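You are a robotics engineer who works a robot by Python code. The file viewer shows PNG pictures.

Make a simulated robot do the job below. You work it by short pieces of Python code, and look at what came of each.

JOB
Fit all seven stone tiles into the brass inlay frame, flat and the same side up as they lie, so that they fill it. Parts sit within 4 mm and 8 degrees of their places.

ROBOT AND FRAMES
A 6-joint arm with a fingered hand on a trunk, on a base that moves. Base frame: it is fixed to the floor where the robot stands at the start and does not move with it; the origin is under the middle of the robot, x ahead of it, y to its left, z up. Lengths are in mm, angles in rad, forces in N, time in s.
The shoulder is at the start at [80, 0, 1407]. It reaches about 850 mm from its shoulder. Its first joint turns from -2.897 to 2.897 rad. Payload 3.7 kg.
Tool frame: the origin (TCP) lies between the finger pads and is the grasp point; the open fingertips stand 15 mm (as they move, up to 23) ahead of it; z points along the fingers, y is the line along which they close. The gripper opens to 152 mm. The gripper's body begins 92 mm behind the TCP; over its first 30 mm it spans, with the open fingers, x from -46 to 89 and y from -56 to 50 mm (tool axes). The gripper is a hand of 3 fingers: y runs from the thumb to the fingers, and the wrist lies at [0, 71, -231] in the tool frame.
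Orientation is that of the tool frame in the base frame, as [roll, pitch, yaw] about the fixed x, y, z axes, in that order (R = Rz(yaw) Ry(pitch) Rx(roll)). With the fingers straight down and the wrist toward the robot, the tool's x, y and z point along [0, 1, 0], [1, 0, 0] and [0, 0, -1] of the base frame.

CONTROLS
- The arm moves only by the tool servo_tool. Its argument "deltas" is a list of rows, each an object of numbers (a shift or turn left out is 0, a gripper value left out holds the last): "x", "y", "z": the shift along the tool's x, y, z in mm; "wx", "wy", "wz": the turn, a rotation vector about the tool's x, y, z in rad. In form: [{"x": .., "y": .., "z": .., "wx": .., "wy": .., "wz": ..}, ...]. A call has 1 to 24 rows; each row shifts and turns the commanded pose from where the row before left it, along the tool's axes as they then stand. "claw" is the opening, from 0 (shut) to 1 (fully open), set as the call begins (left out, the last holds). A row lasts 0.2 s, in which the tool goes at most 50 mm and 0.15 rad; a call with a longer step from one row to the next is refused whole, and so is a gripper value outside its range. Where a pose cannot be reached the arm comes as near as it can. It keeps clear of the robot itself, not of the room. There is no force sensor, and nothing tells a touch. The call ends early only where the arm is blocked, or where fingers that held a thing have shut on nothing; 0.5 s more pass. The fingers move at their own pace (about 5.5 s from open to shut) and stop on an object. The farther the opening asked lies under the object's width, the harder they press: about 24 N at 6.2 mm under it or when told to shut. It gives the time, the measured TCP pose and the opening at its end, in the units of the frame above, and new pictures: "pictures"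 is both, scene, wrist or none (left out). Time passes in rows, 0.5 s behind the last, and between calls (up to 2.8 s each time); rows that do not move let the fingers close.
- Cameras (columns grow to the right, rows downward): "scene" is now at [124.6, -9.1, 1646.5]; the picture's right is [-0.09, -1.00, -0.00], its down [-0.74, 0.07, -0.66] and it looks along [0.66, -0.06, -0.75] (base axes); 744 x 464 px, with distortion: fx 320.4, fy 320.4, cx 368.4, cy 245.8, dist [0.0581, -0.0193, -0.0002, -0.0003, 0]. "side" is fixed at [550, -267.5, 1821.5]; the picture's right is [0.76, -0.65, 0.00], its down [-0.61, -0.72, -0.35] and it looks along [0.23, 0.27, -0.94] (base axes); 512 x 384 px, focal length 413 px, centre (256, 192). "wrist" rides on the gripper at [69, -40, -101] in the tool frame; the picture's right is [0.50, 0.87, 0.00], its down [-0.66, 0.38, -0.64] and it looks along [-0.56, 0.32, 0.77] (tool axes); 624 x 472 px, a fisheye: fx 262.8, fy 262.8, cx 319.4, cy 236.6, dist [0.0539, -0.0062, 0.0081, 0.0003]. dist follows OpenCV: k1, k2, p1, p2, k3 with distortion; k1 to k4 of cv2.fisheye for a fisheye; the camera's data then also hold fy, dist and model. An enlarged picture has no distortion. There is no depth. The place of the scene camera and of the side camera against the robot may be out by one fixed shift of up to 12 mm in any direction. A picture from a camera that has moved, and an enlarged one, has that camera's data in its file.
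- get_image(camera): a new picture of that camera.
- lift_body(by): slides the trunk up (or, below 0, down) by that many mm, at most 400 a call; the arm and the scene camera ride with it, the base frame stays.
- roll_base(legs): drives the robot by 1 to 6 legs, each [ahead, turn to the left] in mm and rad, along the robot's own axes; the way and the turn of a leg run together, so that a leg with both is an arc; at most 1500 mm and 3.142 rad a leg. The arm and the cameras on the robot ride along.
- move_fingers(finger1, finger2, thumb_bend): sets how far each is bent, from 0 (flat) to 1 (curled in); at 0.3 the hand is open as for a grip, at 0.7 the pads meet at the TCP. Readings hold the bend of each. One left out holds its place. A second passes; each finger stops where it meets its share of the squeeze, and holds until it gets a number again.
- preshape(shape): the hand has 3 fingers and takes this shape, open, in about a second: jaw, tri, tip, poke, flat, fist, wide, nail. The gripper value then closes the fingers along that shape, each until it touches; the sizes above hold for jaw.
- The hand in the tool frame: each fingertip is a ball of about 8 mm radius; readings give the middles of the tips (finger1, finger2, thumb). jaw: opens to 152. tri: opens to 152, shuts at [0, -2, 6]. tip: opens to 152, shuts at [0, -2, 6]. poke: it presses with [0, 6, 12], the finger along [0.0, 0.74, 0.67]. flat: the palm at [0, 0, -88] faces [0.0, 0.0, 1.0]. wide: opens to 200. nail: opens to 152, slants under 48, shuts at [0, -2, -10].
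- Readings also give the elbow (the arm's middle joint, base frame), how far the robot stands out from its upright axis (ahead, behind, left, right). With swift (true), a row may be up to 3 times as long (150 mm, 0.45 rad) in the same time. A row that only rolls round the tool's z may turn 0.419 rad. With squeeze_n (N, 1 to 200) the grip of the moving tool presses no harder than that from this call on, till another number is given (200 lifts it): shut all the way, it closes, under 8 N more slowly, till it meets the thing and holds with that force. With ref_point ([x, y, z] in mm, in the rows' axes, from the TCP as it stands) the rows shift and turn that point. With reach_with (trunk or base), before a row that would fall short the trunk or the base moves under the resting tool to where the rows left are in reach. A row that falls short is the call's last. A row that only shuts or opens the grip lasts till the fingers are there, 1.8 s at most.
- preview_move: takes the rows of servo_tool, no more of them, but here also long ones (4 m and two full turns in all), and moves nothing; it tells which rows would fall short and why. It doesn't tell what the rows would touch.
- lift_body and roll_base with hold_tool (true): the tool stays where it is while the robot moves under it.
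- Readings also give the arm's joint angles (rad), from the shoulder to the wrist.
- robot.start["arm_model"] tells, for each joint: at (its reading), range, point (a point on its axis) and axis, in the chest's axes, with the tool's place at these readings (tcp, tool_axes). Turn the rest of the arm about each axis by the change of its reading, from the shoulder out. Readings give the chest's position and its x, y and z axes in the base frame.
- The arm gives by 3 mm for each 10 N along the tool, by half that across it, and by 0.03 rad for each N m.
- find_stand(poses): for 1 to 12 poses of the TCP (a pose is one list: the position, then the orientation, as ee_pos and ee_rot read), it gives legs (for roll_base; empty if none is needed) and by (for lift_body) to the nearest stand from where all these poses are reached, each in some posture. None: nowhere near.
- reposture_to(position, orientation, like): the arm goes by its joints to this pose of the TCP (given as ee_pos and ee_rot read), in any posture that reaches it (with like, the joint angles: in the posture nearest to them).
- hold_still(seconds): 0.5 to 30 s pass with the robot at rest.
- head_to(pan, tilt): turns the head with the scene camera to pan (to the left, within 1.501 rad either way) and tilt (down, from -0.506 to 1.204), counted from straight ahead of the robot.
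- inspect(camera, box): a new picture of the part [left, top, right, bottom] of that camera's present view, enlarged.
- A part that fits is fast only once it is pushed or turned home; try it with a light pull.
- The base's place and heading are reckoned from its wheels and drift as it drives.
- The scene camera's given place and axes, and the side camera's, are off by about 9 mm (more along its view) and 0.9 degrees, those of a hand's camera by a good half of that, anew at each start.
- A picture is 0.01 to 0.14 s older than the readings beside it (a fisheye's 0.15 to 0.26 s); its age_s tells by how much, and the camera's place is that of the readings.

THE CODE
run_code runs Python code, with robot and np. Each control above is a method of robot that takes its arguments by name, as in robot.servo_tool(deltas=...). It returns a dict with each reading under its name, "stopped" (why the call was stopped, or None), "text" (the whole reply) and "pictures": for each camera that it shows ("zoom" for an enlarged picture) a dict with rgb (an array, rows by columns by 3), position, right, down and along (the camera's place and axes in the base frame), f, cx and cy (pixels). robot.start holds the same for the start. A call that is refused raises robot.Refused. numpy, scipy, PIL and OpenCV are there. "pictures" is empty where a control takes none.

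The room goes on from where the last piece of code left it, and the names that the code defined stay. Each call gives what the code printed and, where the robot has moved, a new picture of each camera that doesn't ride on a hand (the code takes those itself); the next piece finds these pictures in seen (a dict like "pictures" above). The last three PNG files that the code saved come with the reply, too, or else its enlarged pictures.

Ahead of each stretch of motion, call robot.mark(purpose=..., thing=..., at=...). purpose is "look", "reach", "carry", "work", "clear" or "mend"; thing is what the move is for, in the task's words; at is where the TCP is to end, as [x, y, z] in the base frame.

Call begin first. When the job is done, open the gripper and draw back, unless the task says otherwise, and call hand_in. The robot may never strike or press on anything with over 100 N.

Request:
begin()

```text
The code runs in /workdir/runs/start0.
t: 0.0
ee_pos: [456.4, -389.7, 1057.7]
ee_rot: [-3.142, 0.002, 1.57]
finger_gap: 151.9
shape: jaw
bend: [0.3, 0.3, 0.3]
fingertips: [[73.2, 42.0, 6.3], [-72.5, 41.7, 5.6], [-0.3, -84.2, 5.0]]
joint angles: [0.717, 1.356, 0.0, 0.04, -0.466, -1.922, -0.761]
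elbow: [336.8, -221.5, 1366.3]
trunk travel left (down, up): [-767.0, 73.0]
robot x, y, heading: [-1.2, 1.1, -0.002]
stands out: [589.0, 268.0, 304.0, 475.0]
chest position: [0.2, -0.0, 1406.9]
chest axes: [[1.0, 0.0, 0.0], [0.0, 1.0, 0.0001], [0.0, -0.0001, 1.0]]
head pan, tilt: [-0.094, 0.845]
at 0 s; pictures: scene, side
```

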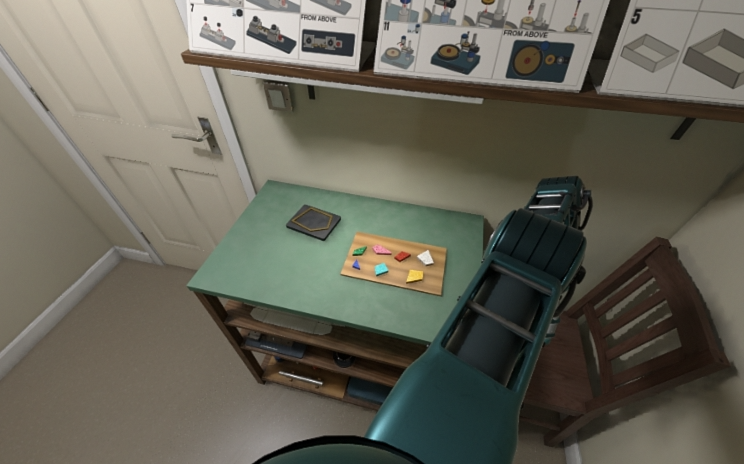

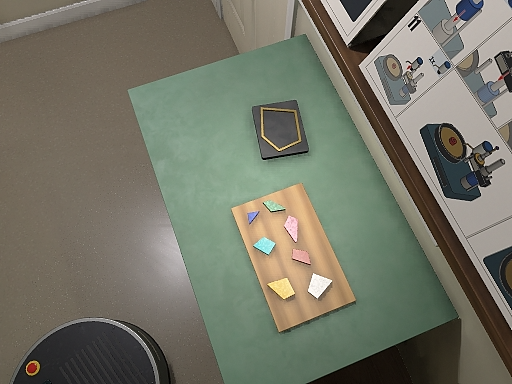

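```python
import cv2, pickle
from PIL import Image
print(robot.start.keys())
print(robot.start['arm_model'])
for k,v in robot.start['pictures'].items(): print(k,{a:b for a,b in v.items() if a!='rgb'})
def save(p,n): Image.fromarray(p['rgb'] if isinstance(p,dict) else p).save(n)
def zoom(cam,box):
    r=robot.inspect(camera=cam,box=box); p=r['pictures']['zoom']; print(p['rgb'].shape,{a:b for a,b in p.items() if a!='rgb'}); return p
sT=zoom('side',[225,188,353,316]); save(sT,'sT.png')
sF=zoom('side',[240,90,322,172]); save(sF,'sF.png')
cT=zoom('scene',[335,225,455,300]); save(cT,'cT.png')
```

```text
dict_keys(['stopped', 'text', 't', 'ee_pos', 'ee_rot', 'finger_gap', 'shape', 'bend', 'fingertips', 'joint angles', 'elbow', 'trunk travel left (down, up)', 'robot x, y, heading', 'stands out', 'chest position', 'chest axes', 'head pan, tilt', 'pictures', 'arm_model'])
{'at': [0.71716, 1.35647, 0.0, 0.03997, -0.4667, -1.92248, -0.76061], 'range': [[-2.86234, 2.86234], [-1.15192, 2.16421], [0.0, 0.0], [0.03491, 2.56563], [-2.86234, 2.86234], [-2.00713, 0.95993], [-3.00197, 3.00197]], 'point': [[79.9, 0.2, 98.3], [79.9, 0.2, 0.1], [155.4, -65.5, -21.7], [336.9, -223.9, -38.3], [394.5, -274.1, -87.3], [526.6, -389.3, -118.2], [481.6, -389.3, -171.8]], 'axis': [[0.0, -0.0001, -1.0], [-0.6572, -0.7537, 0.0001], [0.0, 0.0, 0.0], [-0.6572, -0.7537, 0.0001], [0.7423, -0.6472, -0.1734], [-0.528, -0.7244, 0.4432], [-0.6429, 0.0, -0.7659]], 'slides': [False, False, False, False, False, False, False], 'tcp': [455.9, -389.2, -348.7], 'tool_axes': [[0.0, 1.0, 0.0], [1.0, 0.0, -0.0002], [-0.0002, 0.0, -1.0]]}
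scene {'position': array([ 124.6,   -9.1, 1646.5]), 'right': array([-9.390e-02, -9.956e-01, -1.000e-04]), 'down': array([-0.744 ,  0.0703, -0.6645]), 'along': array([ 0.6616, -0.0623, -0.7473]), 'f': 320.4, 'cx': 368.4, 'cy': 245.8, 'fy': 320.4, 'dist': array([ 0.0581, -0.0193, -0.0002, -0.0003,  0.    ]), 'model': 'radial', 'age_s': 0.03}
wrist {'position': array([ 415.9, -319.7, 1159.4]), 'right': array([ 8.654e-01,  5.011e-01, -3.000e-04]), 'down': array([ 0.3839, -0.6626,  0.6432]), 'along': array([ 0.3221, -0.5567, -0.7657]), 'f': 262.8, 'cx': 319.4, 'cy': 236.6, 'fy': 262.8, 'dist': array([ 0.0539, -0.0062,  0.0081,  0.0003]), 'model': 'fisheye', 'age_s': 0.224}
side {'position': array([ 550. , -267.5, 1821.5]), 'right': array([ 0.7634, -0.646 ,  0.    ]), 'down': array([-0.6053, -0.7153, -0.3491]), 'along': array([ 0.2255,  0.2665, -0.9371]), 'f': 412.9, 'cx': 256.0, 'cy': 192.0, 'age_s': 0.088}
(384, 512, 3) {'position': array([ 550. , -267.5, 1821.5]), 'right': array([ 0.7634, -0.646 ,  0.    ]), 'down': array([-0.6053, -0.7153, -0.3491]), 'along': array([ 0.2255,  0.2665, -0.9371]), 'f': 1238.8, 'cx': 157.0, 'cy': 12.0, 'age_s': 0.088}
(384, 512, 3) {'position': array([ 550. , -267.5, 1821.5]), 'right': array([ 0.7634, -0.646 ,  0.    ]), 'down': array([-0.6053, -0.7153, -0.3491]), 'along': array([ 0.2255,  0.2665, -0.9371]), 'f': 1933.7, 'cx': 138.9, 'cy': 477.7, 'age_s': 0.088}
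(462, 744, 3) {'position': array([ 124.6,   -9.1, 1646.5]), 'right': array([-9.390e-02, -9.956e-01, -1.000e-04]), 'down': array([-0.744 ,  0.0703, -0.6645]), 'along': array([ 0.6616, -0.0623, -0.7473]), 'f': 1974.2, 'cx': 209.0, 'cy': 128.1, 'age_s': 0.03}
at 0 s; pictures: sT.png, sF.png, cT.png
```

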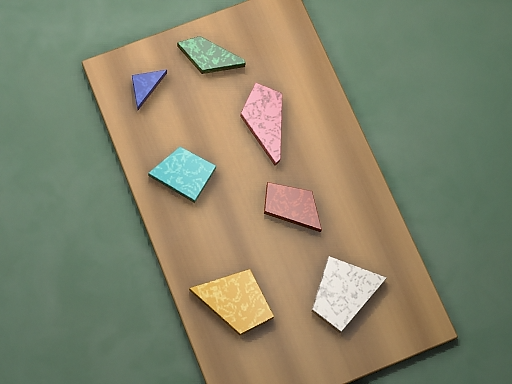

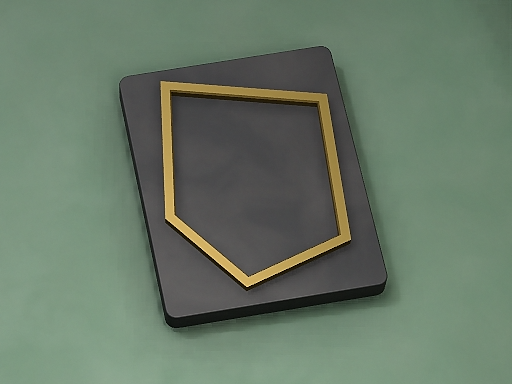

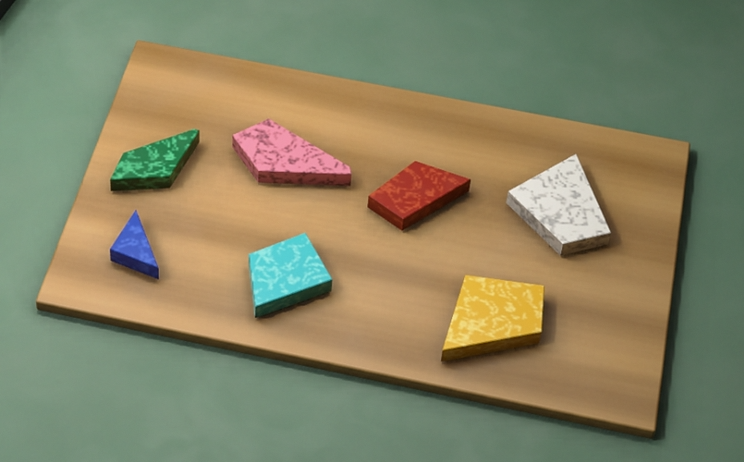

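```python
cF=zoom('scene',[255,185,375,260]); save(cF,'cF.png')
s1=zoom('side',[232,195,317,259]); 
s2=zoom('side',[258,243,343,307]); 
sF=zoom('side',[238,98,323,162]);
def up(p,k=2,box=None):
    im=p['rgb'] if isinstance(p,dict) else p
    if box: im=im[box[1]:box[3],box[0]:box[2]]
    return cv2.resize(im,None,fx=k,fy=k,interpolation=cv2.INTER_CUBIC)
save(up(s1),'s1.png');save(up(s2),'s2.png')
```

```text
(462, 744, 3) {'position': array([ 124.6,   -9.1, 1646.5]), 'right': array([-9.390e-02, -9.956e-01, -1.000e-04]), 'down': array([-0.744 ,  0.0703, -0.6645]), 'along': array([ 0.6616, -0.0623, -0.7473]), 'f': 1976.4, 'cx': 698.9, 'cy': 374.1, 'age_s': 0.03}
(384, 512, 3) {'position': array([ 550. , -267.5, 1821.5]), 'right': array([ 0.7634, -0.646 ,  0.    ]), 'down': array([-0.6053, -0.7153, -0.3491]), 'along': array([ 0.2255,  0.2665, -0.9371]), 'f': 2477.6, 'cx': 145.0, 'cy': -18.0, 'age_s': 0.088}
(384, 512, 3) {'position': array([ 550. , -267.5, 1821.5]), 'right': array([ 0.7634, -0.646 ,  0.    ]), 'down': array([-0.6053, -0.7153, -0.3491]), 'along': array([ 0.2255,  0.2665, -0.9371]), 'f': 2477.6, 'cx': -11.0, 'cy': -306.0, 'age_s': 0.088}
(384, 512, 3) {'position': array([ 550. , -267.5, 1821.5]), 'right': array([ 0.7634, -0.646 ,  0.    ]), 'down': array([-0.6053, -0.7153, -0.3491]), 'along': array([ 0.2255,  0.2665, -0.9371]), 'f': 2477.6, 'cx': 109.0, 'cy': 564.0, 'age_s': 0.088}
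at 0 s; pictures: cF.png, s1.png, s2.png
```

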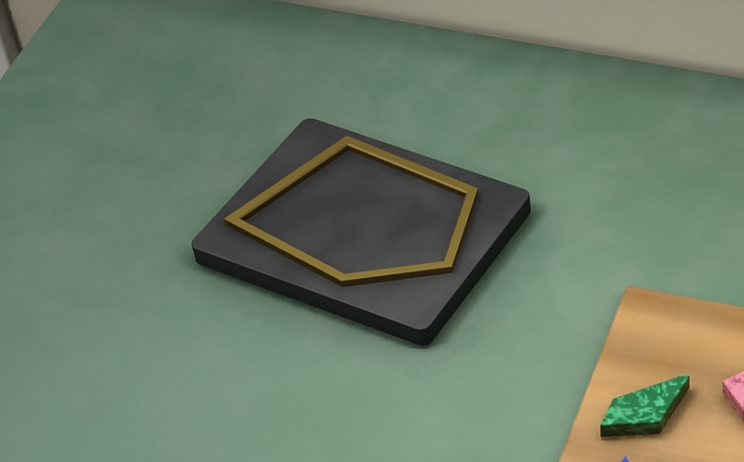

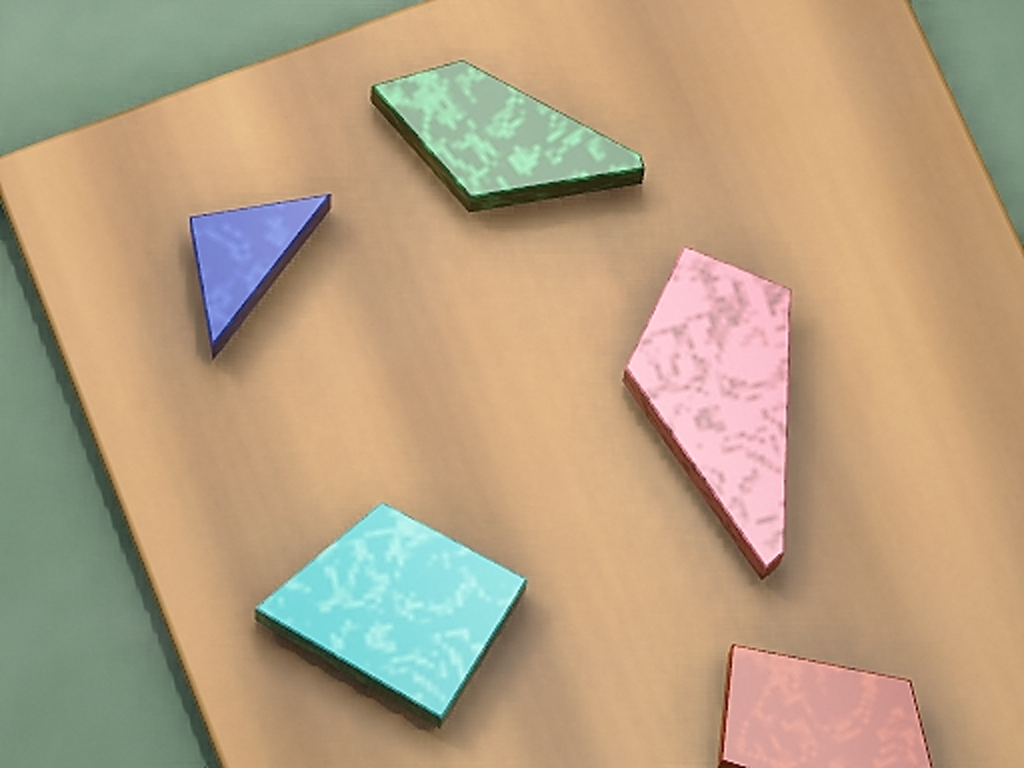

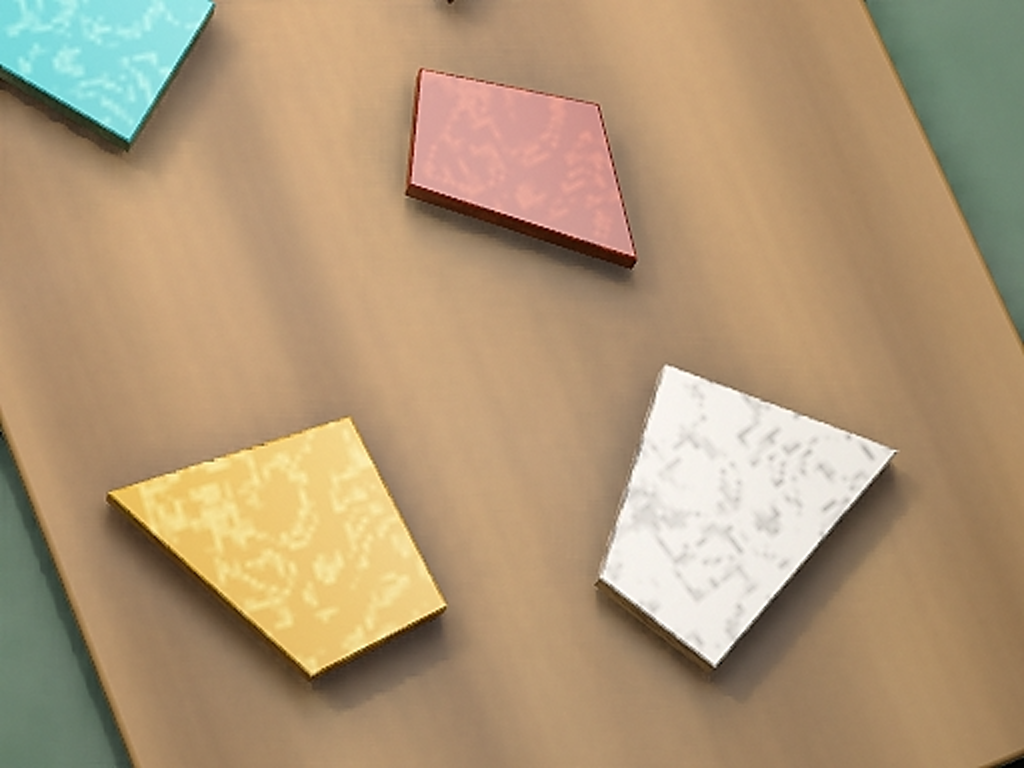

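```python
save(up(sF),'sF.png'); save(up(cT),'cT.png'); save(up(cF,3,[180,100,550,360]),'cF.png')
```

```text
at 0 s; pictures: sF.png, cT.png, cF.png
```

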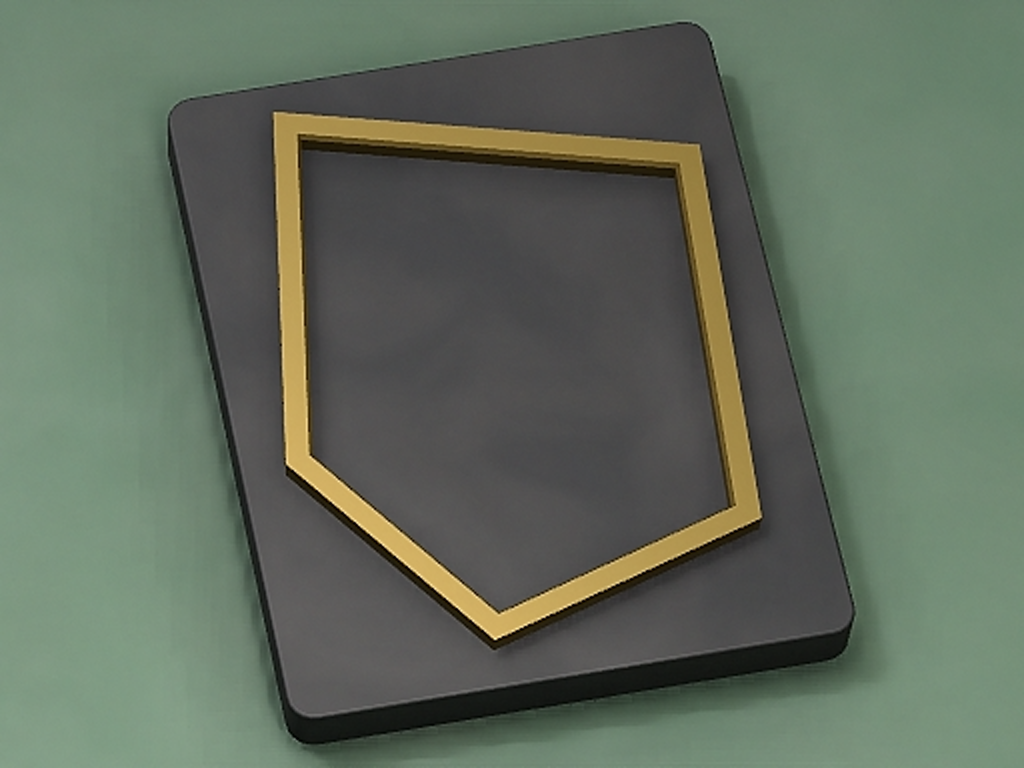

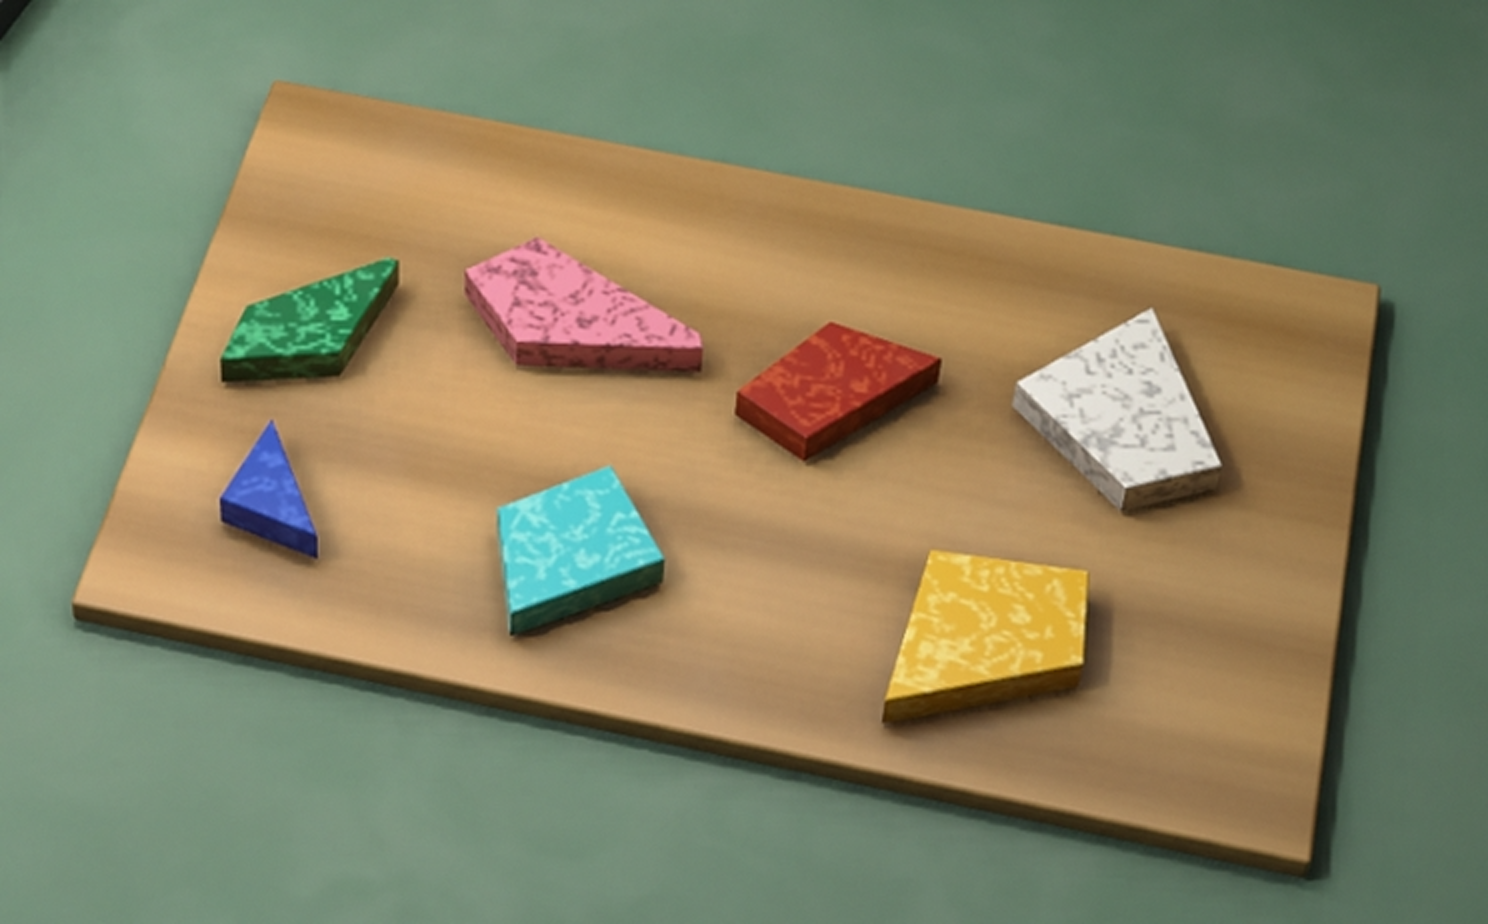

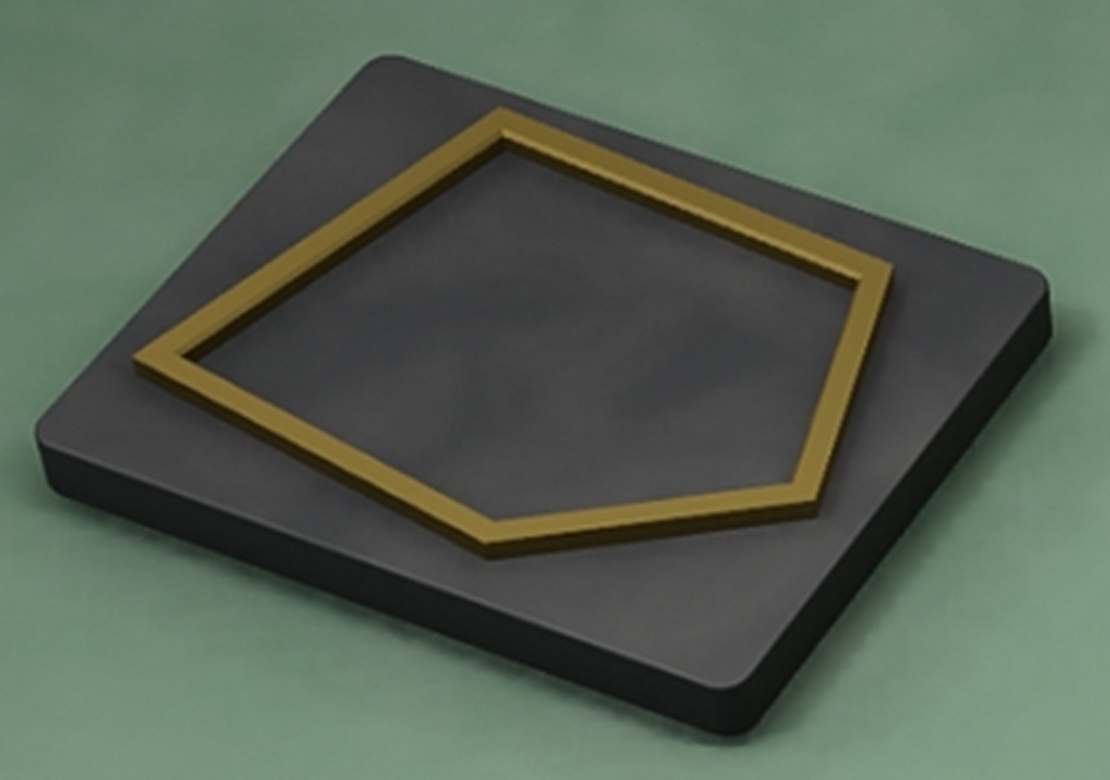

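```python
np.set_printoptions(precision=2,suppress=True,linewidth=150)
def ray(p,uv):
    uv=np.atleast_2d(np.array(uv,float))
    x=(uv[:,0]-p['cx'])/p['f']; y=(uv[:,1]-p['cy'])/p.get('fy',p['f'])
    d=x[:,None]*p['right']+y[:,None]*p['down']+p['along']
    return np.array(p['position']),d/np.linalg.norm(d,axis=1)[:,None]
def onz(p,uv,z):
    o,d=ray(p,uv); return o+d*((z-o[2])/d[:,2])[:,None]
def tri(rs):
    A=np.zeros((3,3));b=np.zeros(3)
    for o,d in rs:
        M=np.eye(3)-np.outer(d,d);A+=M;b+=M@o
    X=np.linalg.solve(A,b)
    return X,[np.linalg.norm(np.cross(X-o,d)) for o,d in rs]
S={'green':(s1,[(372,87),(463,60),(640,154),(644,167),(470,197)]),
'blue':(s1,[(190,217),(331,194),(213,346)]),
'pink':(s1,[(686,248),(792,289),(783,551),(767,567),(625,370)]),
'cyan':(s1,[(383,503),(527,579),(441,719),(256,609)]),
'red':(s2,[(421,69),(599,104),(636,257),(411,184)]),
'white':(s2,[(666,365),(897,451),(715,666),(600,579)]),
'yellow':(s2,[(108,494),(349,417),(446,605),(313,675)]),
'fin':(sF,[(298,134),(679,163),(735,506),(499,612),(310,455)]),
'fout':(sF,[(273,112),(699,144),(761,517),(495,640),(286,464)])}
S={k:(p,np.array(v)/2) for k,(p,v) in S.items()}
C={'green':[(221,358),(245,305),(388,258),(399,260),(339,354)],
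'blue':[(220,497),(272,420),(317,538)],
'pink':[(465,270),(535,237),(699,333),(702,348),(516,342)],
'cyan':[(497,508),(610,466),(664,560),(510,614)],
'red':[(737,393),(831,322),(941,359),(805,437)],
'white':[(1016,382),(1152,308),(1222,465),(1125,487)],
'yellow':[(885,701),(931,550),(1089,571),(1083,663)]}
C={k:(cT,np.array(v)/2) for k,v in C.items()}
C['fin']=(cF,np.array([(180,355),(503,131),(863,277),(794,483),(494,520)])/3+[180,100])
C['fout']=(cF,np.array([(133,357),(499,106),(894,266),(818,500),(487,544)])/3+[180,100])
for k in S:
    o1,d1=ray(*S[k]);o2,d2=ray(*C[k])
    print(k)
    for a,b in zip(d1,d2):
        X,e=tri([(o1,a),(o2,b)]);print('  ',X,np.round(e,1))
w0=robot.start['pictures']['wrist']; save(up(w0),'w0.png')
```

```text
green
   [775.84 -24.26 873.5 ] [4.9 4.9]
   [793.95 -31.56 872.59] [4.9 4.9]
   [808.39 -69.76 870.93] [4.6 4.6]
   [807.02 -72.5  871.42] [4.5 4.5]
   [776.12 -54.42 871.53] [4.8 4.8]
blue
   [730.02 -21.54 874.3 ] [5.2 5.2]
   [755.03 -35.91 872.48] [4.9 4.9]
   [716.75 -44.59 872.1 ] [5.2 5.2]
pink
   [802.68 -89.97 870.2 ] [5.1 5.1]
   [ 813.56 -109.79  868.96] [5.2 5.2]
   [ 776.1  -148.33  869.35] [5.3 5.3]
   [ 771.76 -148.56  868.42] [5.3 5.3]
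   [ 776.61 -100.79  870.29] [5.4 5.4]
cyan
   [722.07 -90.25 871.57] [5.7 5.7]
   [ 733.92 -119.96  870.11] [5.5 5.5]
   [ 703.07 -129.75  870.28] [5.9 5.9]
   [689.45 -90.12 871.36] [5.9 5.9]
red
   [ 756.46 -155.6   867.76] [5.5 5.5]
   [ 778.34 -183.35  867.4 ] [5.3 5.3]
   [ 763.68 -209.81  866.84] [5.4 5.4]
   [ 739.91 -170.87  868.29] [5.9 5.9]
white
   [ 754.32 -228.21  866.44] [6. 6.]
   [ 777.05 -268.76  865.1 ] [5.8 5.8]
   [ 723.25 -275.17  865.6 ] [6.2 6.2]
   [ 717.56 -249.18  866.69] [6.5 6.5]
yellow
   [ 656.61 -177.36  869.51] [6.5 6.5]
   [ 701.04 -196.32  868.79] [6.2 6.2]
   [ 691.87 -234.22  867.68] [6.2 6.2]
   [ 664.39 -227.33  867.8 ] [6.6 6.6]
fin
   [941.27 168.87 879.91] [2.4 2.4]
   [1001.89  110.95  876.55] [2.5 2.5]
   [955.54  41.79 874.77] [3.2 3.2]
   [899.69  55.03 876.56] [3.3 3.3]
   [892.75 108.75 878.81] [3.6 3.6]
fout
   [940.78 176.99 880.27] [2.8 2.8]
   [1008.21  111.59  877.31] [2.7 2.7]
   [957.8   35.99 875.1 ] [3. 3.]
   [894.66  50.63 876.75] [3.3 3.3]
   [887.41 110.24 878.42] [3.3 3.3]
at 0 s; pictures: w0.png
```

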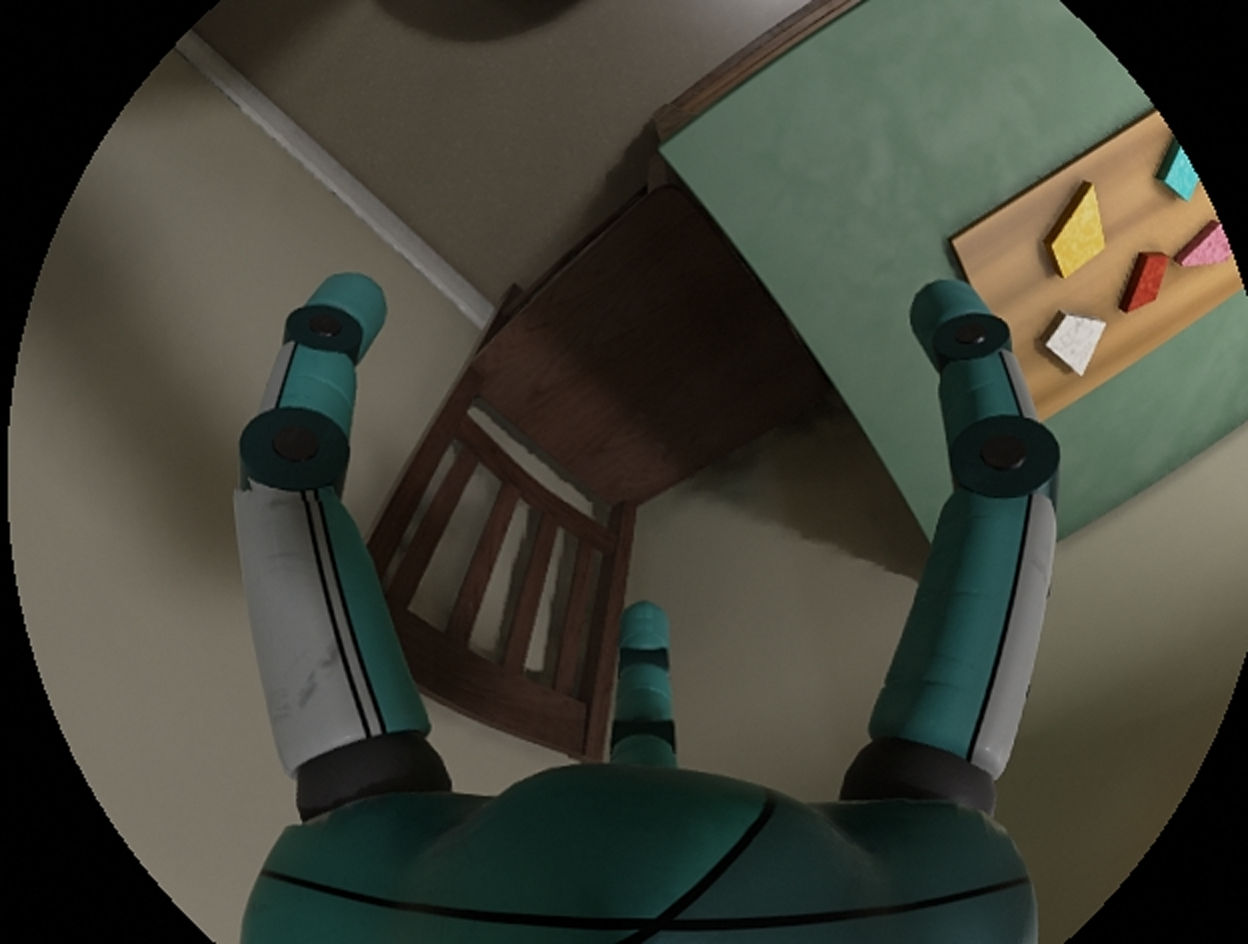

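```python
def area(P): 
    return 0.5*np.sum(P[:,0]*np.roll(P[:,1],-1)-P[:,1]*np.roll(P[:,0],-1))
def info(P):
    e=np.roll(P,-1,0)-P;L=np.linalg.norm(e,axis=1);u=e/L[:,None]
    a=np.degrees(np.arccos(-(u*np.roll(u,1,0)).sum(1)))
    return L,a
P0={}
for k in S:
    P=onz(*S[k],870)[:,:2];P0[k]=P
    Q=onz(*C[k],870)[:,:2]
    print(k,round(area(P)),round(area(Q)));print('  ',*info(P));print('  ',*info(Q))
print(sum(area(P0[k]) for k in list(S)[:7]))
try:
    import matplotlib; print('mpl')
except Exception as e: print(e)
try:
    import shapely; print('shapely')
except Exception as e: print(e)
```

```text
green -833 -834
   [19.44 40.82  2.86 35.77 30.54] [ 67.46 133.08 134.52  85.23 119.7 ]
   [18.91 40.59  2.98 35.82 30.37] [ 70.08 131.16 142.57  78.29 117.91]
blue -393 -383
   [28.78 39.57 27.33] [89.65 43.68 46.67]
   [27.72 39.57 27.62] [91.29 44.25 44.46]
pink -1303 -1282
   [22.65 53.68  4.56 48.19 28.41] [ 94.63 108.32 138.53  79.3  119.22]
   [21.93 53.47  5.12 47.97 27.99] [ 94.42 109.33 134.61  81.59 120.04]
cyan -1172 -1152
   [31.98 32.56 41.97 32.78] [111.09  86.75  90.62  71.54]
   [31.54 32.06 41.59 32.81] [110.29  87.58  90.68  71.45]
red -995 -965
   [35.08 30.36 45.12 22.72] [ 85.31 112.4   60.7  101.59]
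   [35.07 30.16 44.83 21.87] [ 84.31 112.44  59.73 103.53]
white -1682 -1643
   [46.   54.01 26.2  42.5 ] [ 89.09  67.99  95.22 107.71]
   [45.43 53.37 26.18 41.67] [ 88.58  68.59  93.53 109.29]
yellow -1592 -1564
   [48.18 39.   28.32 50.53] [ 58.67  98.9   90.51 111.92]
   [47.73 38.81 28.09 49.87] [ 58.88  98.6   90.23 112.28]
fin -8638 -8354
   [84.46 85.34 57.14 54.95 79.93] [ 83.45 101.26 110.03 110.52 134.74]
   [82.62 84.57 56.07 55.09 77.74] [ 83.81 100.82 110.82 108.65 135.89]
fout -10625 -10471
   [94.59 92.88 64.7  61.05 87.75] [ 83.43 101.26 110.59 109.58 135.14]
   [93.23 93.06 63.6  60.66 87.7 ] [ 83.63 100.97 111.11 109.18 135.12]
-7971.189120391789
No module named 'matplotlib'
No module named 'shapely'
at 0 s; pictures: none, as the robot has not moved
```

```python
import itertools
names=list(S)[:7]
def offs(P,d):
    # clockwise polygon, outward by d
    e=np.roll(P,-1,0)-P;u=e/np.linalg.norm(e,axis=1)[:,None];n=np.c_[-u[:,1],u[:,0]]
    out=[]
    for i in range(len(P)):
        A=np.array([n[i-1],n[i]]);out.append(P[i]+np.linalg.solve(A,[d,d]))
    return np.array(out)
def R2(a): return np.array([[np.cos(a),-np.sin(a)],[np.sin(a),np.cos(a)]])
def ang(v): return np.arctan2(v[1],v[0])
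def merge(A,B):
    PA,TA=A;PB,TB=B;LA,aA=info(PA);LB,aB=info(PB);n=len(PA);m=len(PB);res=[]
    for i in range(n):
        for j in range(m):
            if abs(LA[i]-LB[j])>2.5: continue
            s1_=aA[i]+aB[(j+1)%m];s2_=aA[(i+1)%n]+aB[j]
            if s1_>186 or s2_>186: continue
            if s1_<174 and s2_<174: continue
            th=ang(PA[i]-PA[(i+1)%n])-ang(PB[(j+1)%m]-PB[j]);R=R2(th)
            t=(PA[i]+PA[(i+1)%n])/2-R@(PB[j]+PB[(j+1)%m])/2
            Q=PB@R.T+t
            pts=[]
            if s2_<174: pts.append((PA[(i+1)%n]+Q[j])/2)
            pts+=[PA[(i+k)%n] for k in range(2,n)]
            if s1_<174: pts.append((PA[i]+Q[(j+1)%m])/2)
            pts+=[Q[(j+k)%m] for k in range(2,m)]
            T=dict(TA);T.update({k:v@R.T+t for k,v in TB.items()})
            if len(pts)>=3: res.append((np.array(pts),T))
    return res
D={frozenset([k]):[(offs(P0[k],0.5),{k:P0[k]})] for k in names}
for n in range(2,8):
    for c in itertools.combinations(names,n):
        fs=frozenset(c);out=[]
        for r in range(1,n//2+1):
            for a in itertools.combinations(c,r):
                a=frozenset(a);b=fs-a
                if r*2==n and c[0] not in a: continue
                for A in D.get(a,[]):
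                    for B in D.get(b,[]): out+=merge(A,B)
        if out: D[fs]=out
    print(n,sum(len(v) for k,v in D.items() if len(k)==n))
def rigid(P,Q):
    a=P.mean(0);b=Q.mean(0);H=(P-a).T@(Q-b);th=np.arctan2(H[0,1]-H[1,0],H[0,0]+H[1,1]);R=R2(th);t=b-R@a
    return th,t,np.sqrt(((P@R.T+t-Q)**2).sum(1).mean())
sols=[]
for P,T in D.get(frozenset(names),[]):
    if len(P)==5:
        for s in range(5):
            th,t,e=rigid(np.roll(P,s,0),P0['fin'])
            if e<5: sols.append((e,{k:v@R2(th).T+t for k,v in T.items()}))
sols.sort(key=lambda s:s[0]);print([s[0] for s in sols])
COL={'green':(30,160,60),'blue':(60,80,220),'pink':(250,150,190),'cyan':(70,210,215),'red':(200,40,30),'white':(230,230,230),'yellow':(235,190,50)}
def draw(T,F,k=7,extra=None):
    c=F.mean(0);im=np.full((900,900,3),50,np.uint8)
    f=lambda P:np.c_[450-(np.atleast_2d(P)[:,1]-c[1])*k,450-(np.atleast_2d(P)[:,0]-c[0])*k]
    cv2.polylines(im,[np.int32(f(F)*16)],True,(200,160,60),2,cv2.LINE_AA,4)
    for n,P in T.items():
        cv2.fillPoly(im,[np.int32(f(P)*16)],COL[n],cv2.LINE_AA,4)
        for i,p in enumerate(P):
            q=f(p+(P.mean(0)-p)*0.2)[0];cv2.putText(im,str(i),(int(q[0])-5,int(q[1])+5),0,0.5,(0,0,0),1,cv2.LINE_AA)
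    if extra: extra(im,f)
    return im
if sols: save(np.hstack([draw(s[1],P0['fin']) for s in sols[:2]]),'sol.png')
```

```text
2 8
3 8
4 4
5 0
6 0
7 2
[np.float64(0.9831753233717229), np.float64(0.9831753233717552)]
at 0 s; pictures: sol.png
```

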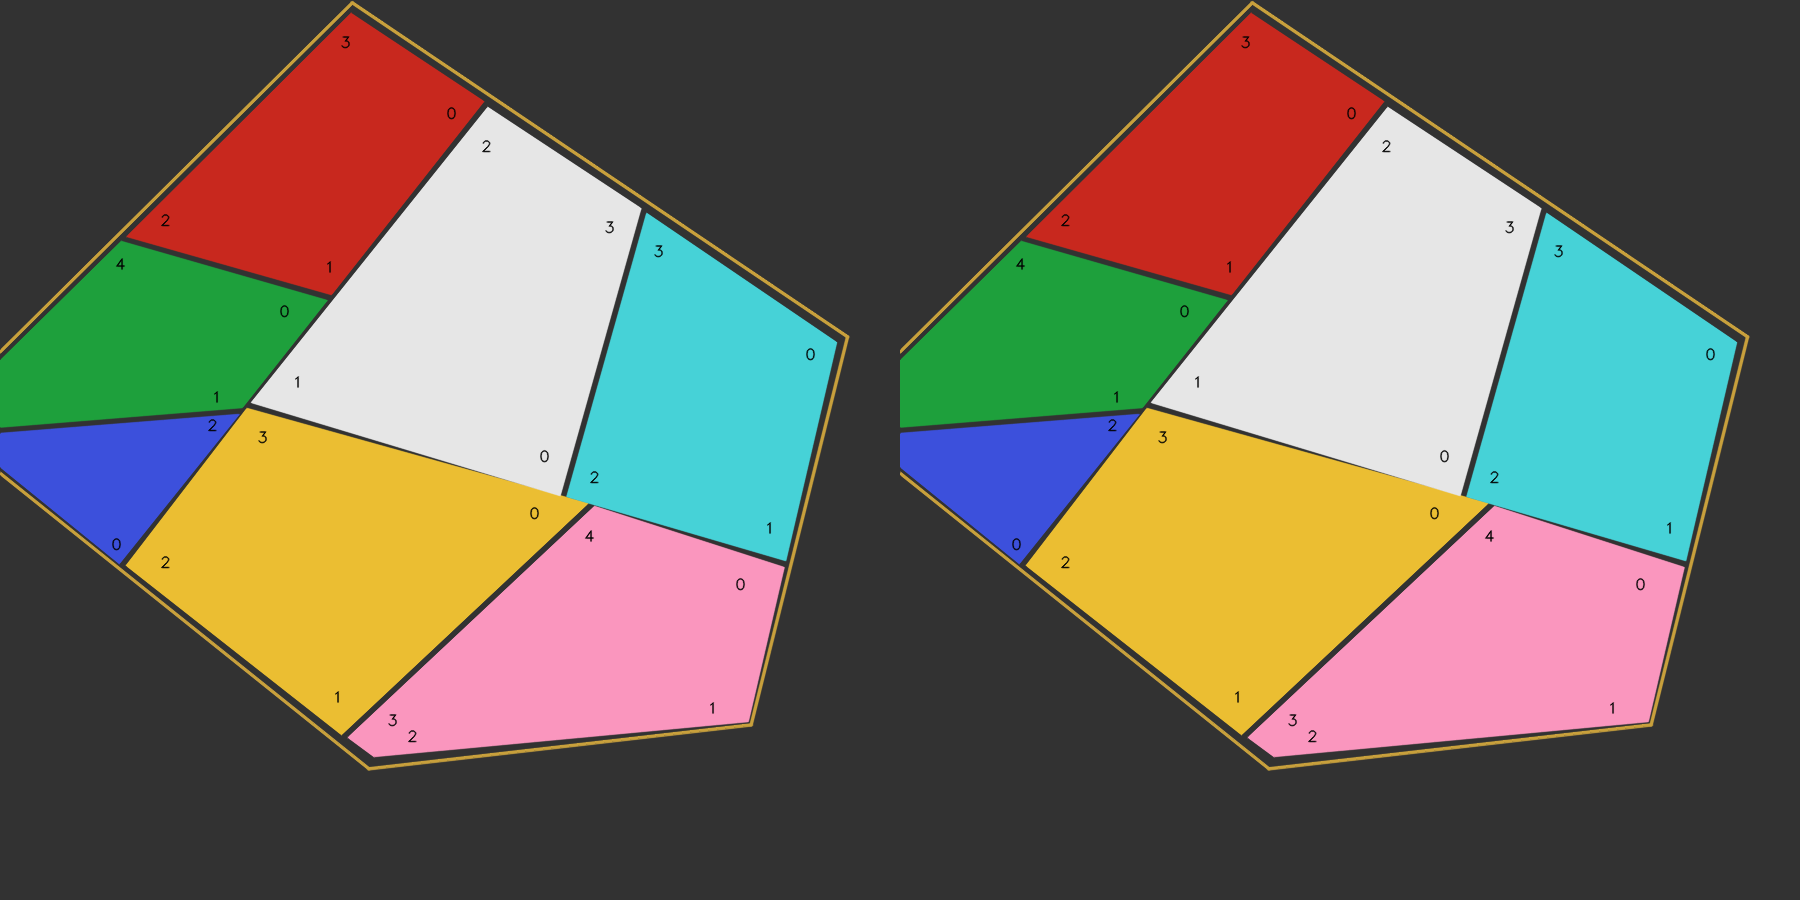

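```python
T0=sols[0][1]
for k in names: print(k,np.degrees(rigid(P0[k],T0[k])[0]).round(1),P0[k].mean(0),T0[k].mean(0))
sd=robot.start['pictures']['side'];sc=robot.start['pictures']['scene']
def und(p,uv):
    K=np.array([[p['f'],0,p['cx']],[0,p['fy'],p['cy']],[0,0,1]]);uv=np.array(uv,float).reshape(-1,1,2)
    if p.get('model')=='fisheye': return cv2.fisheye.undistortPoints(uv,K,np.array(p['dist'],float),P=K).reshape(-1,2)
    return cv2.undistortPoints(uv,K,np.array(p['dist'],float),P=K).reshape(-1,2)
print('table',onz(sd,[(128,89),(305,35),(459,319),(222,383)],855))
print('table',onz(sc,und(sc,[(187,286),(268,180),(484,214),(430,342)]),855))
a=zoom('wrist',[120,120,220,195]);b=zoom('wrist',[272,280,372,355]);c=zoom('wrist',[430,120,530,195])
save(np.hstack([a['rgb'],b['rgb'],c['rgb']]),'f.png');save(up(sd),'sd.png');save(up(sc),'sc.png')
```

```text
green 164.4 [790.58 -54.48] [952.74 144.43]
blue 81.5 [732.23 -38.1 ] [936.71 146.02]
pink -130.6 [ 785.52 -124.38] [910.1  79.9]
cyan -124.4 [ 709.64 -112.64] [946.47  60.02]
red -166.7 [ 756.43 -185.08] [981.   115.12]
white 134.2 [ 739.26 -260.74] [960.72  92.01]
yellow 155.9 [ 675.25 -214.53] [925.07 114.78]
table [[ 709.    466.11  855.  ]
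 [1206.36  287.41  855.  ]
 [ 933.69 -518.37  855.  ]
 [ 446.75 -277.34  855.  ]]
table [[ 718.31  468.58  855.  ]
 [1214.22  292.12  855.  ]
 [ 938.56 -503.36  855.  ]
 [ 477.66 -202.89  855.  ]]
(624, 624, 3) {'position': array([ 415.9, -319.7, 1159.4]), 'right': array([ 0.87,  0.5 , -0.  ]), 'down': array([ 0.38, -0.66,  0.64]), 'along': array([ 0.32, -0.56, -0.77]), 'f': 1078.4, 'cx': 1052.0, 'cy': 709.0, 'age_s': 0.224}
(624, 624, 3) {'position': array([ 415.9, -319.7, 1159.4]), 'right': array([ 0.87,  0.5 , -0.  ]), 'down': array([ 0.38, -0.66,  0.64]), 'along': array([ 0.32, -0.56, -0.77]), 'f': 1529.0, 'cx': 295.2, 'cy': -185.3, 'age_s': 0.224}
(624, 624, 3) {'position': array([ 415.9, -319.7, 1159.4]), 'right': array([ 0.87,  0.5 , -0.  ]), 'down': array([ 0.38, -0.66,  0.64]), 'along': array([ 0.32, -0.56, -0.77]), 'f': 1022.1, 'cx': -456.5, 'cy': 696.6, 'age_s': 0.224}
at 0 s; pictures: f.png, sd.png, sc.png
```

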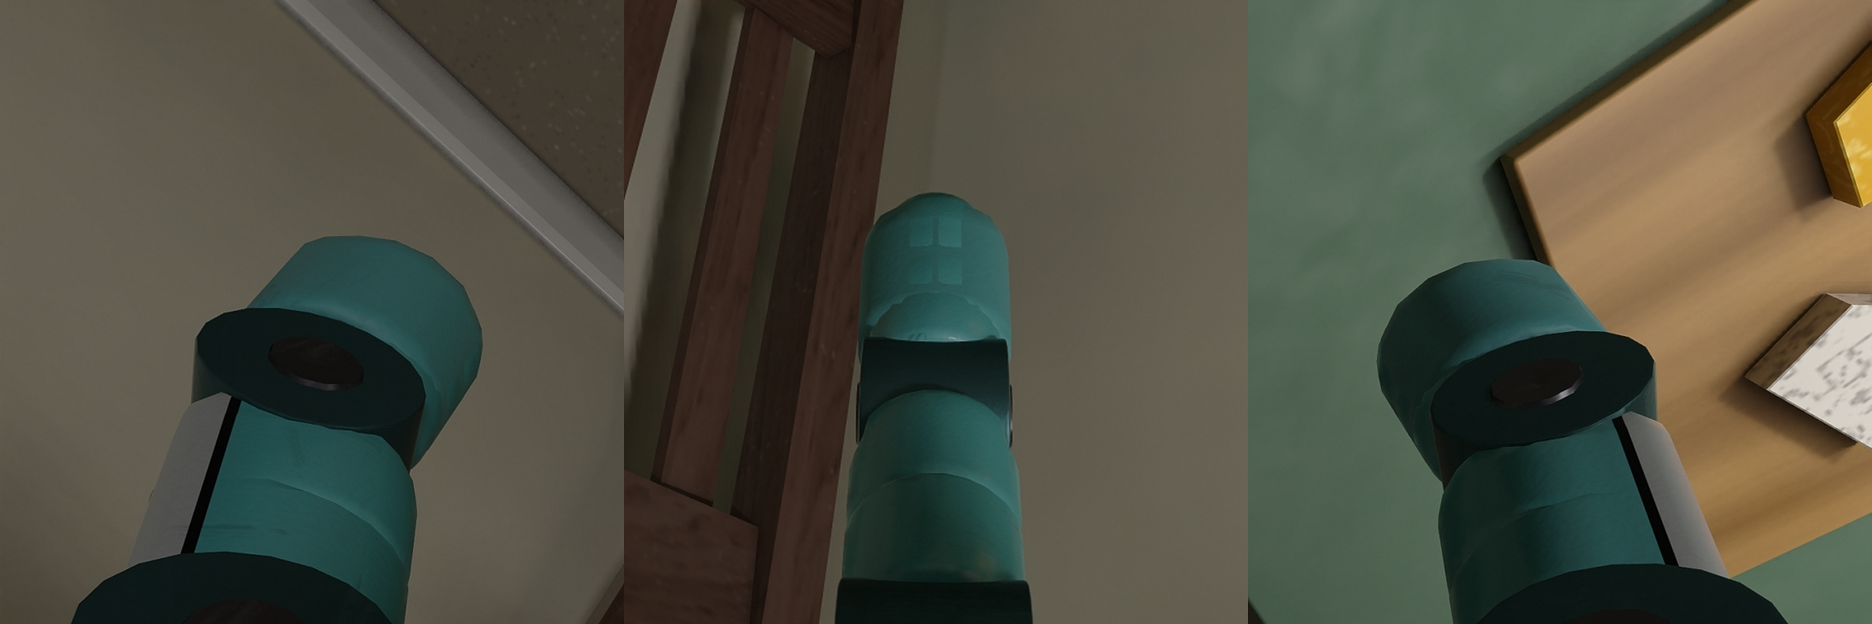

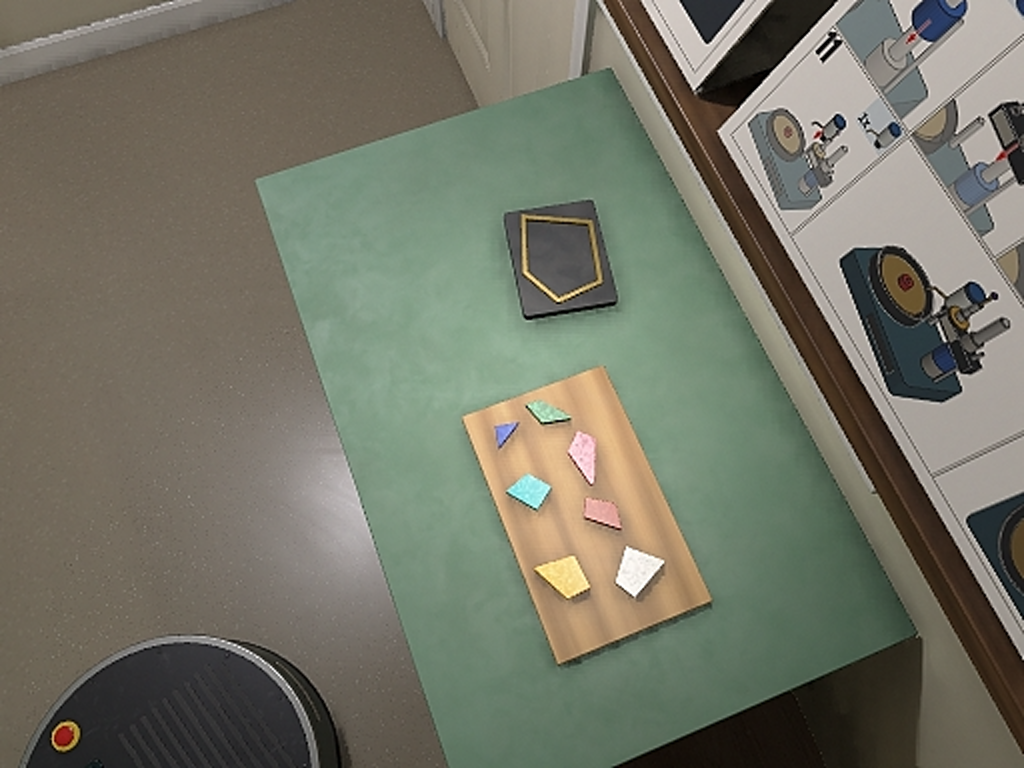

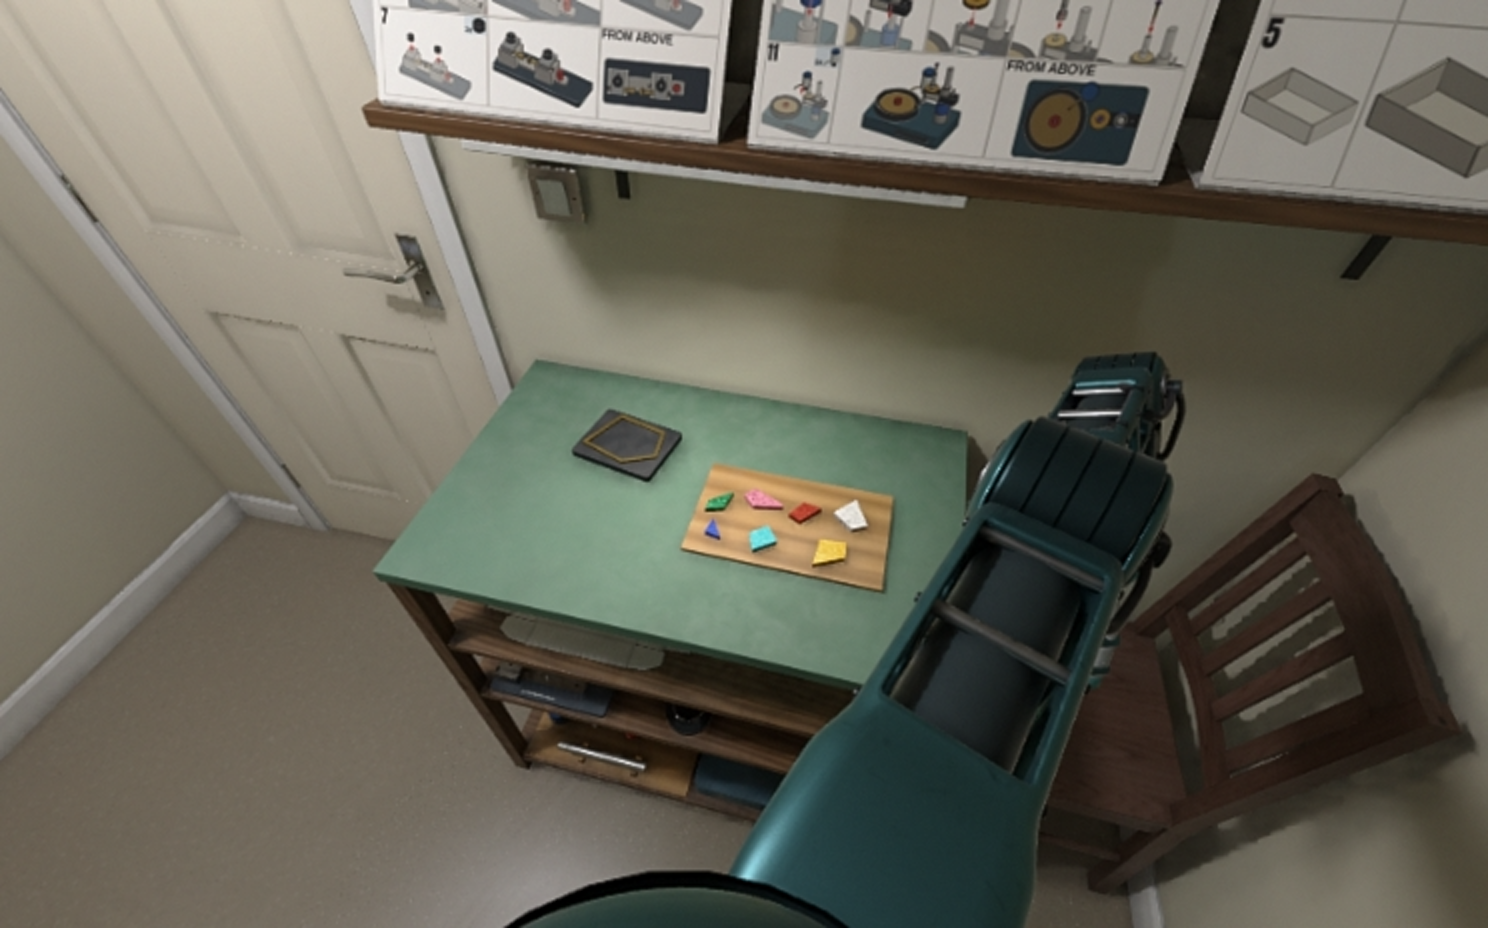

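```python
wz=zoom('wrist',[505,85,595,195]);save(up(wz),'wz.png')
nT=np.array([0.942,-0.336]);tT=np.array([0.336,0.942])
def nt(P): P=np.atleast_2d(P);return np.c_[P[:,:2]@nT,P[:,:2]@tT]
lg=zoom('scene',[170,265,420,420]);save(up(lg),'lg.png')
for z in (200,250,300,350):
    B=onz(sd,np.array([(22,764),(80,672),(185,634),(270,665),(325,720),(346,764)])/2,z)[:,:2]
    s=np.linalg.lstsq(np.c_[2*B,np.ones(len(B))],(B**2).sum(1),rcond=None)[0];print(z,s[:2],np.sqrt(s[2]+s[0]**2+s[1]**2),np.linalg.norm(B,axis=1))
wl=zoom('wrist',[170,0,450,150]);save(up(wl),'wl.png')
```

```text
(624, 624, 3) {'position': array([ 415.9, -319.7, 1159.4]), 'right': array([ 0.87,  0.5 , -0.  ]), 'down': array([ 0.38, -0.66,  0.64]), 'along': array([ 0.32, -0.56, -0.77]), 'f': 652.8, 'cx': -542.7, 'cy': 693.4, 'age_s': 0.224}
(462, 744, 3) {'position': array([ 124.6,   -9.1, 1646.5]), 'right': array([-0.09, -1.  , -0.  ]), 'down': array([-0.74,  0.07, -0.66]), 'along': array([ 0.66, -0.06, -0.75]), 'f': 968.5, 'cx': 588.0, 'cy': -56.9, 'age_s': 0.03}
200 [-33.86 -35.13] 299.6512240415752 [285.45 278.92 253.88 243.62 272.48 297.19]
250 [-15.85 -42.3 ] 290.41128497152965 [259.04 260.22 249.72 250.87 282.77 306.69]
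300 [  2.15 -49.47] 281.17134590148413 [232.84 242.6  246.99 258.67 293.08 316.21]
350 [ 20.15 -56.63] 271.93140683143866 [206.91 226.32 245.75 266.98 303.42 325.75]
(624, 624, 3) {'position': array([ 415.9, -319.7, 1159.4]), 'right': array([ 0.87,  0.5 , -0.  ]), 'down': array([ 0.38, -0.66,  0.64]), 'along': array([ 0.32, -0.56, -0.77]), 'f': 399.8, 'cx': 337.8, 'cy': 647.4, 'age_s': 0.224}
at 0 s; pictures: wz.png, lg.png, wl.png
```

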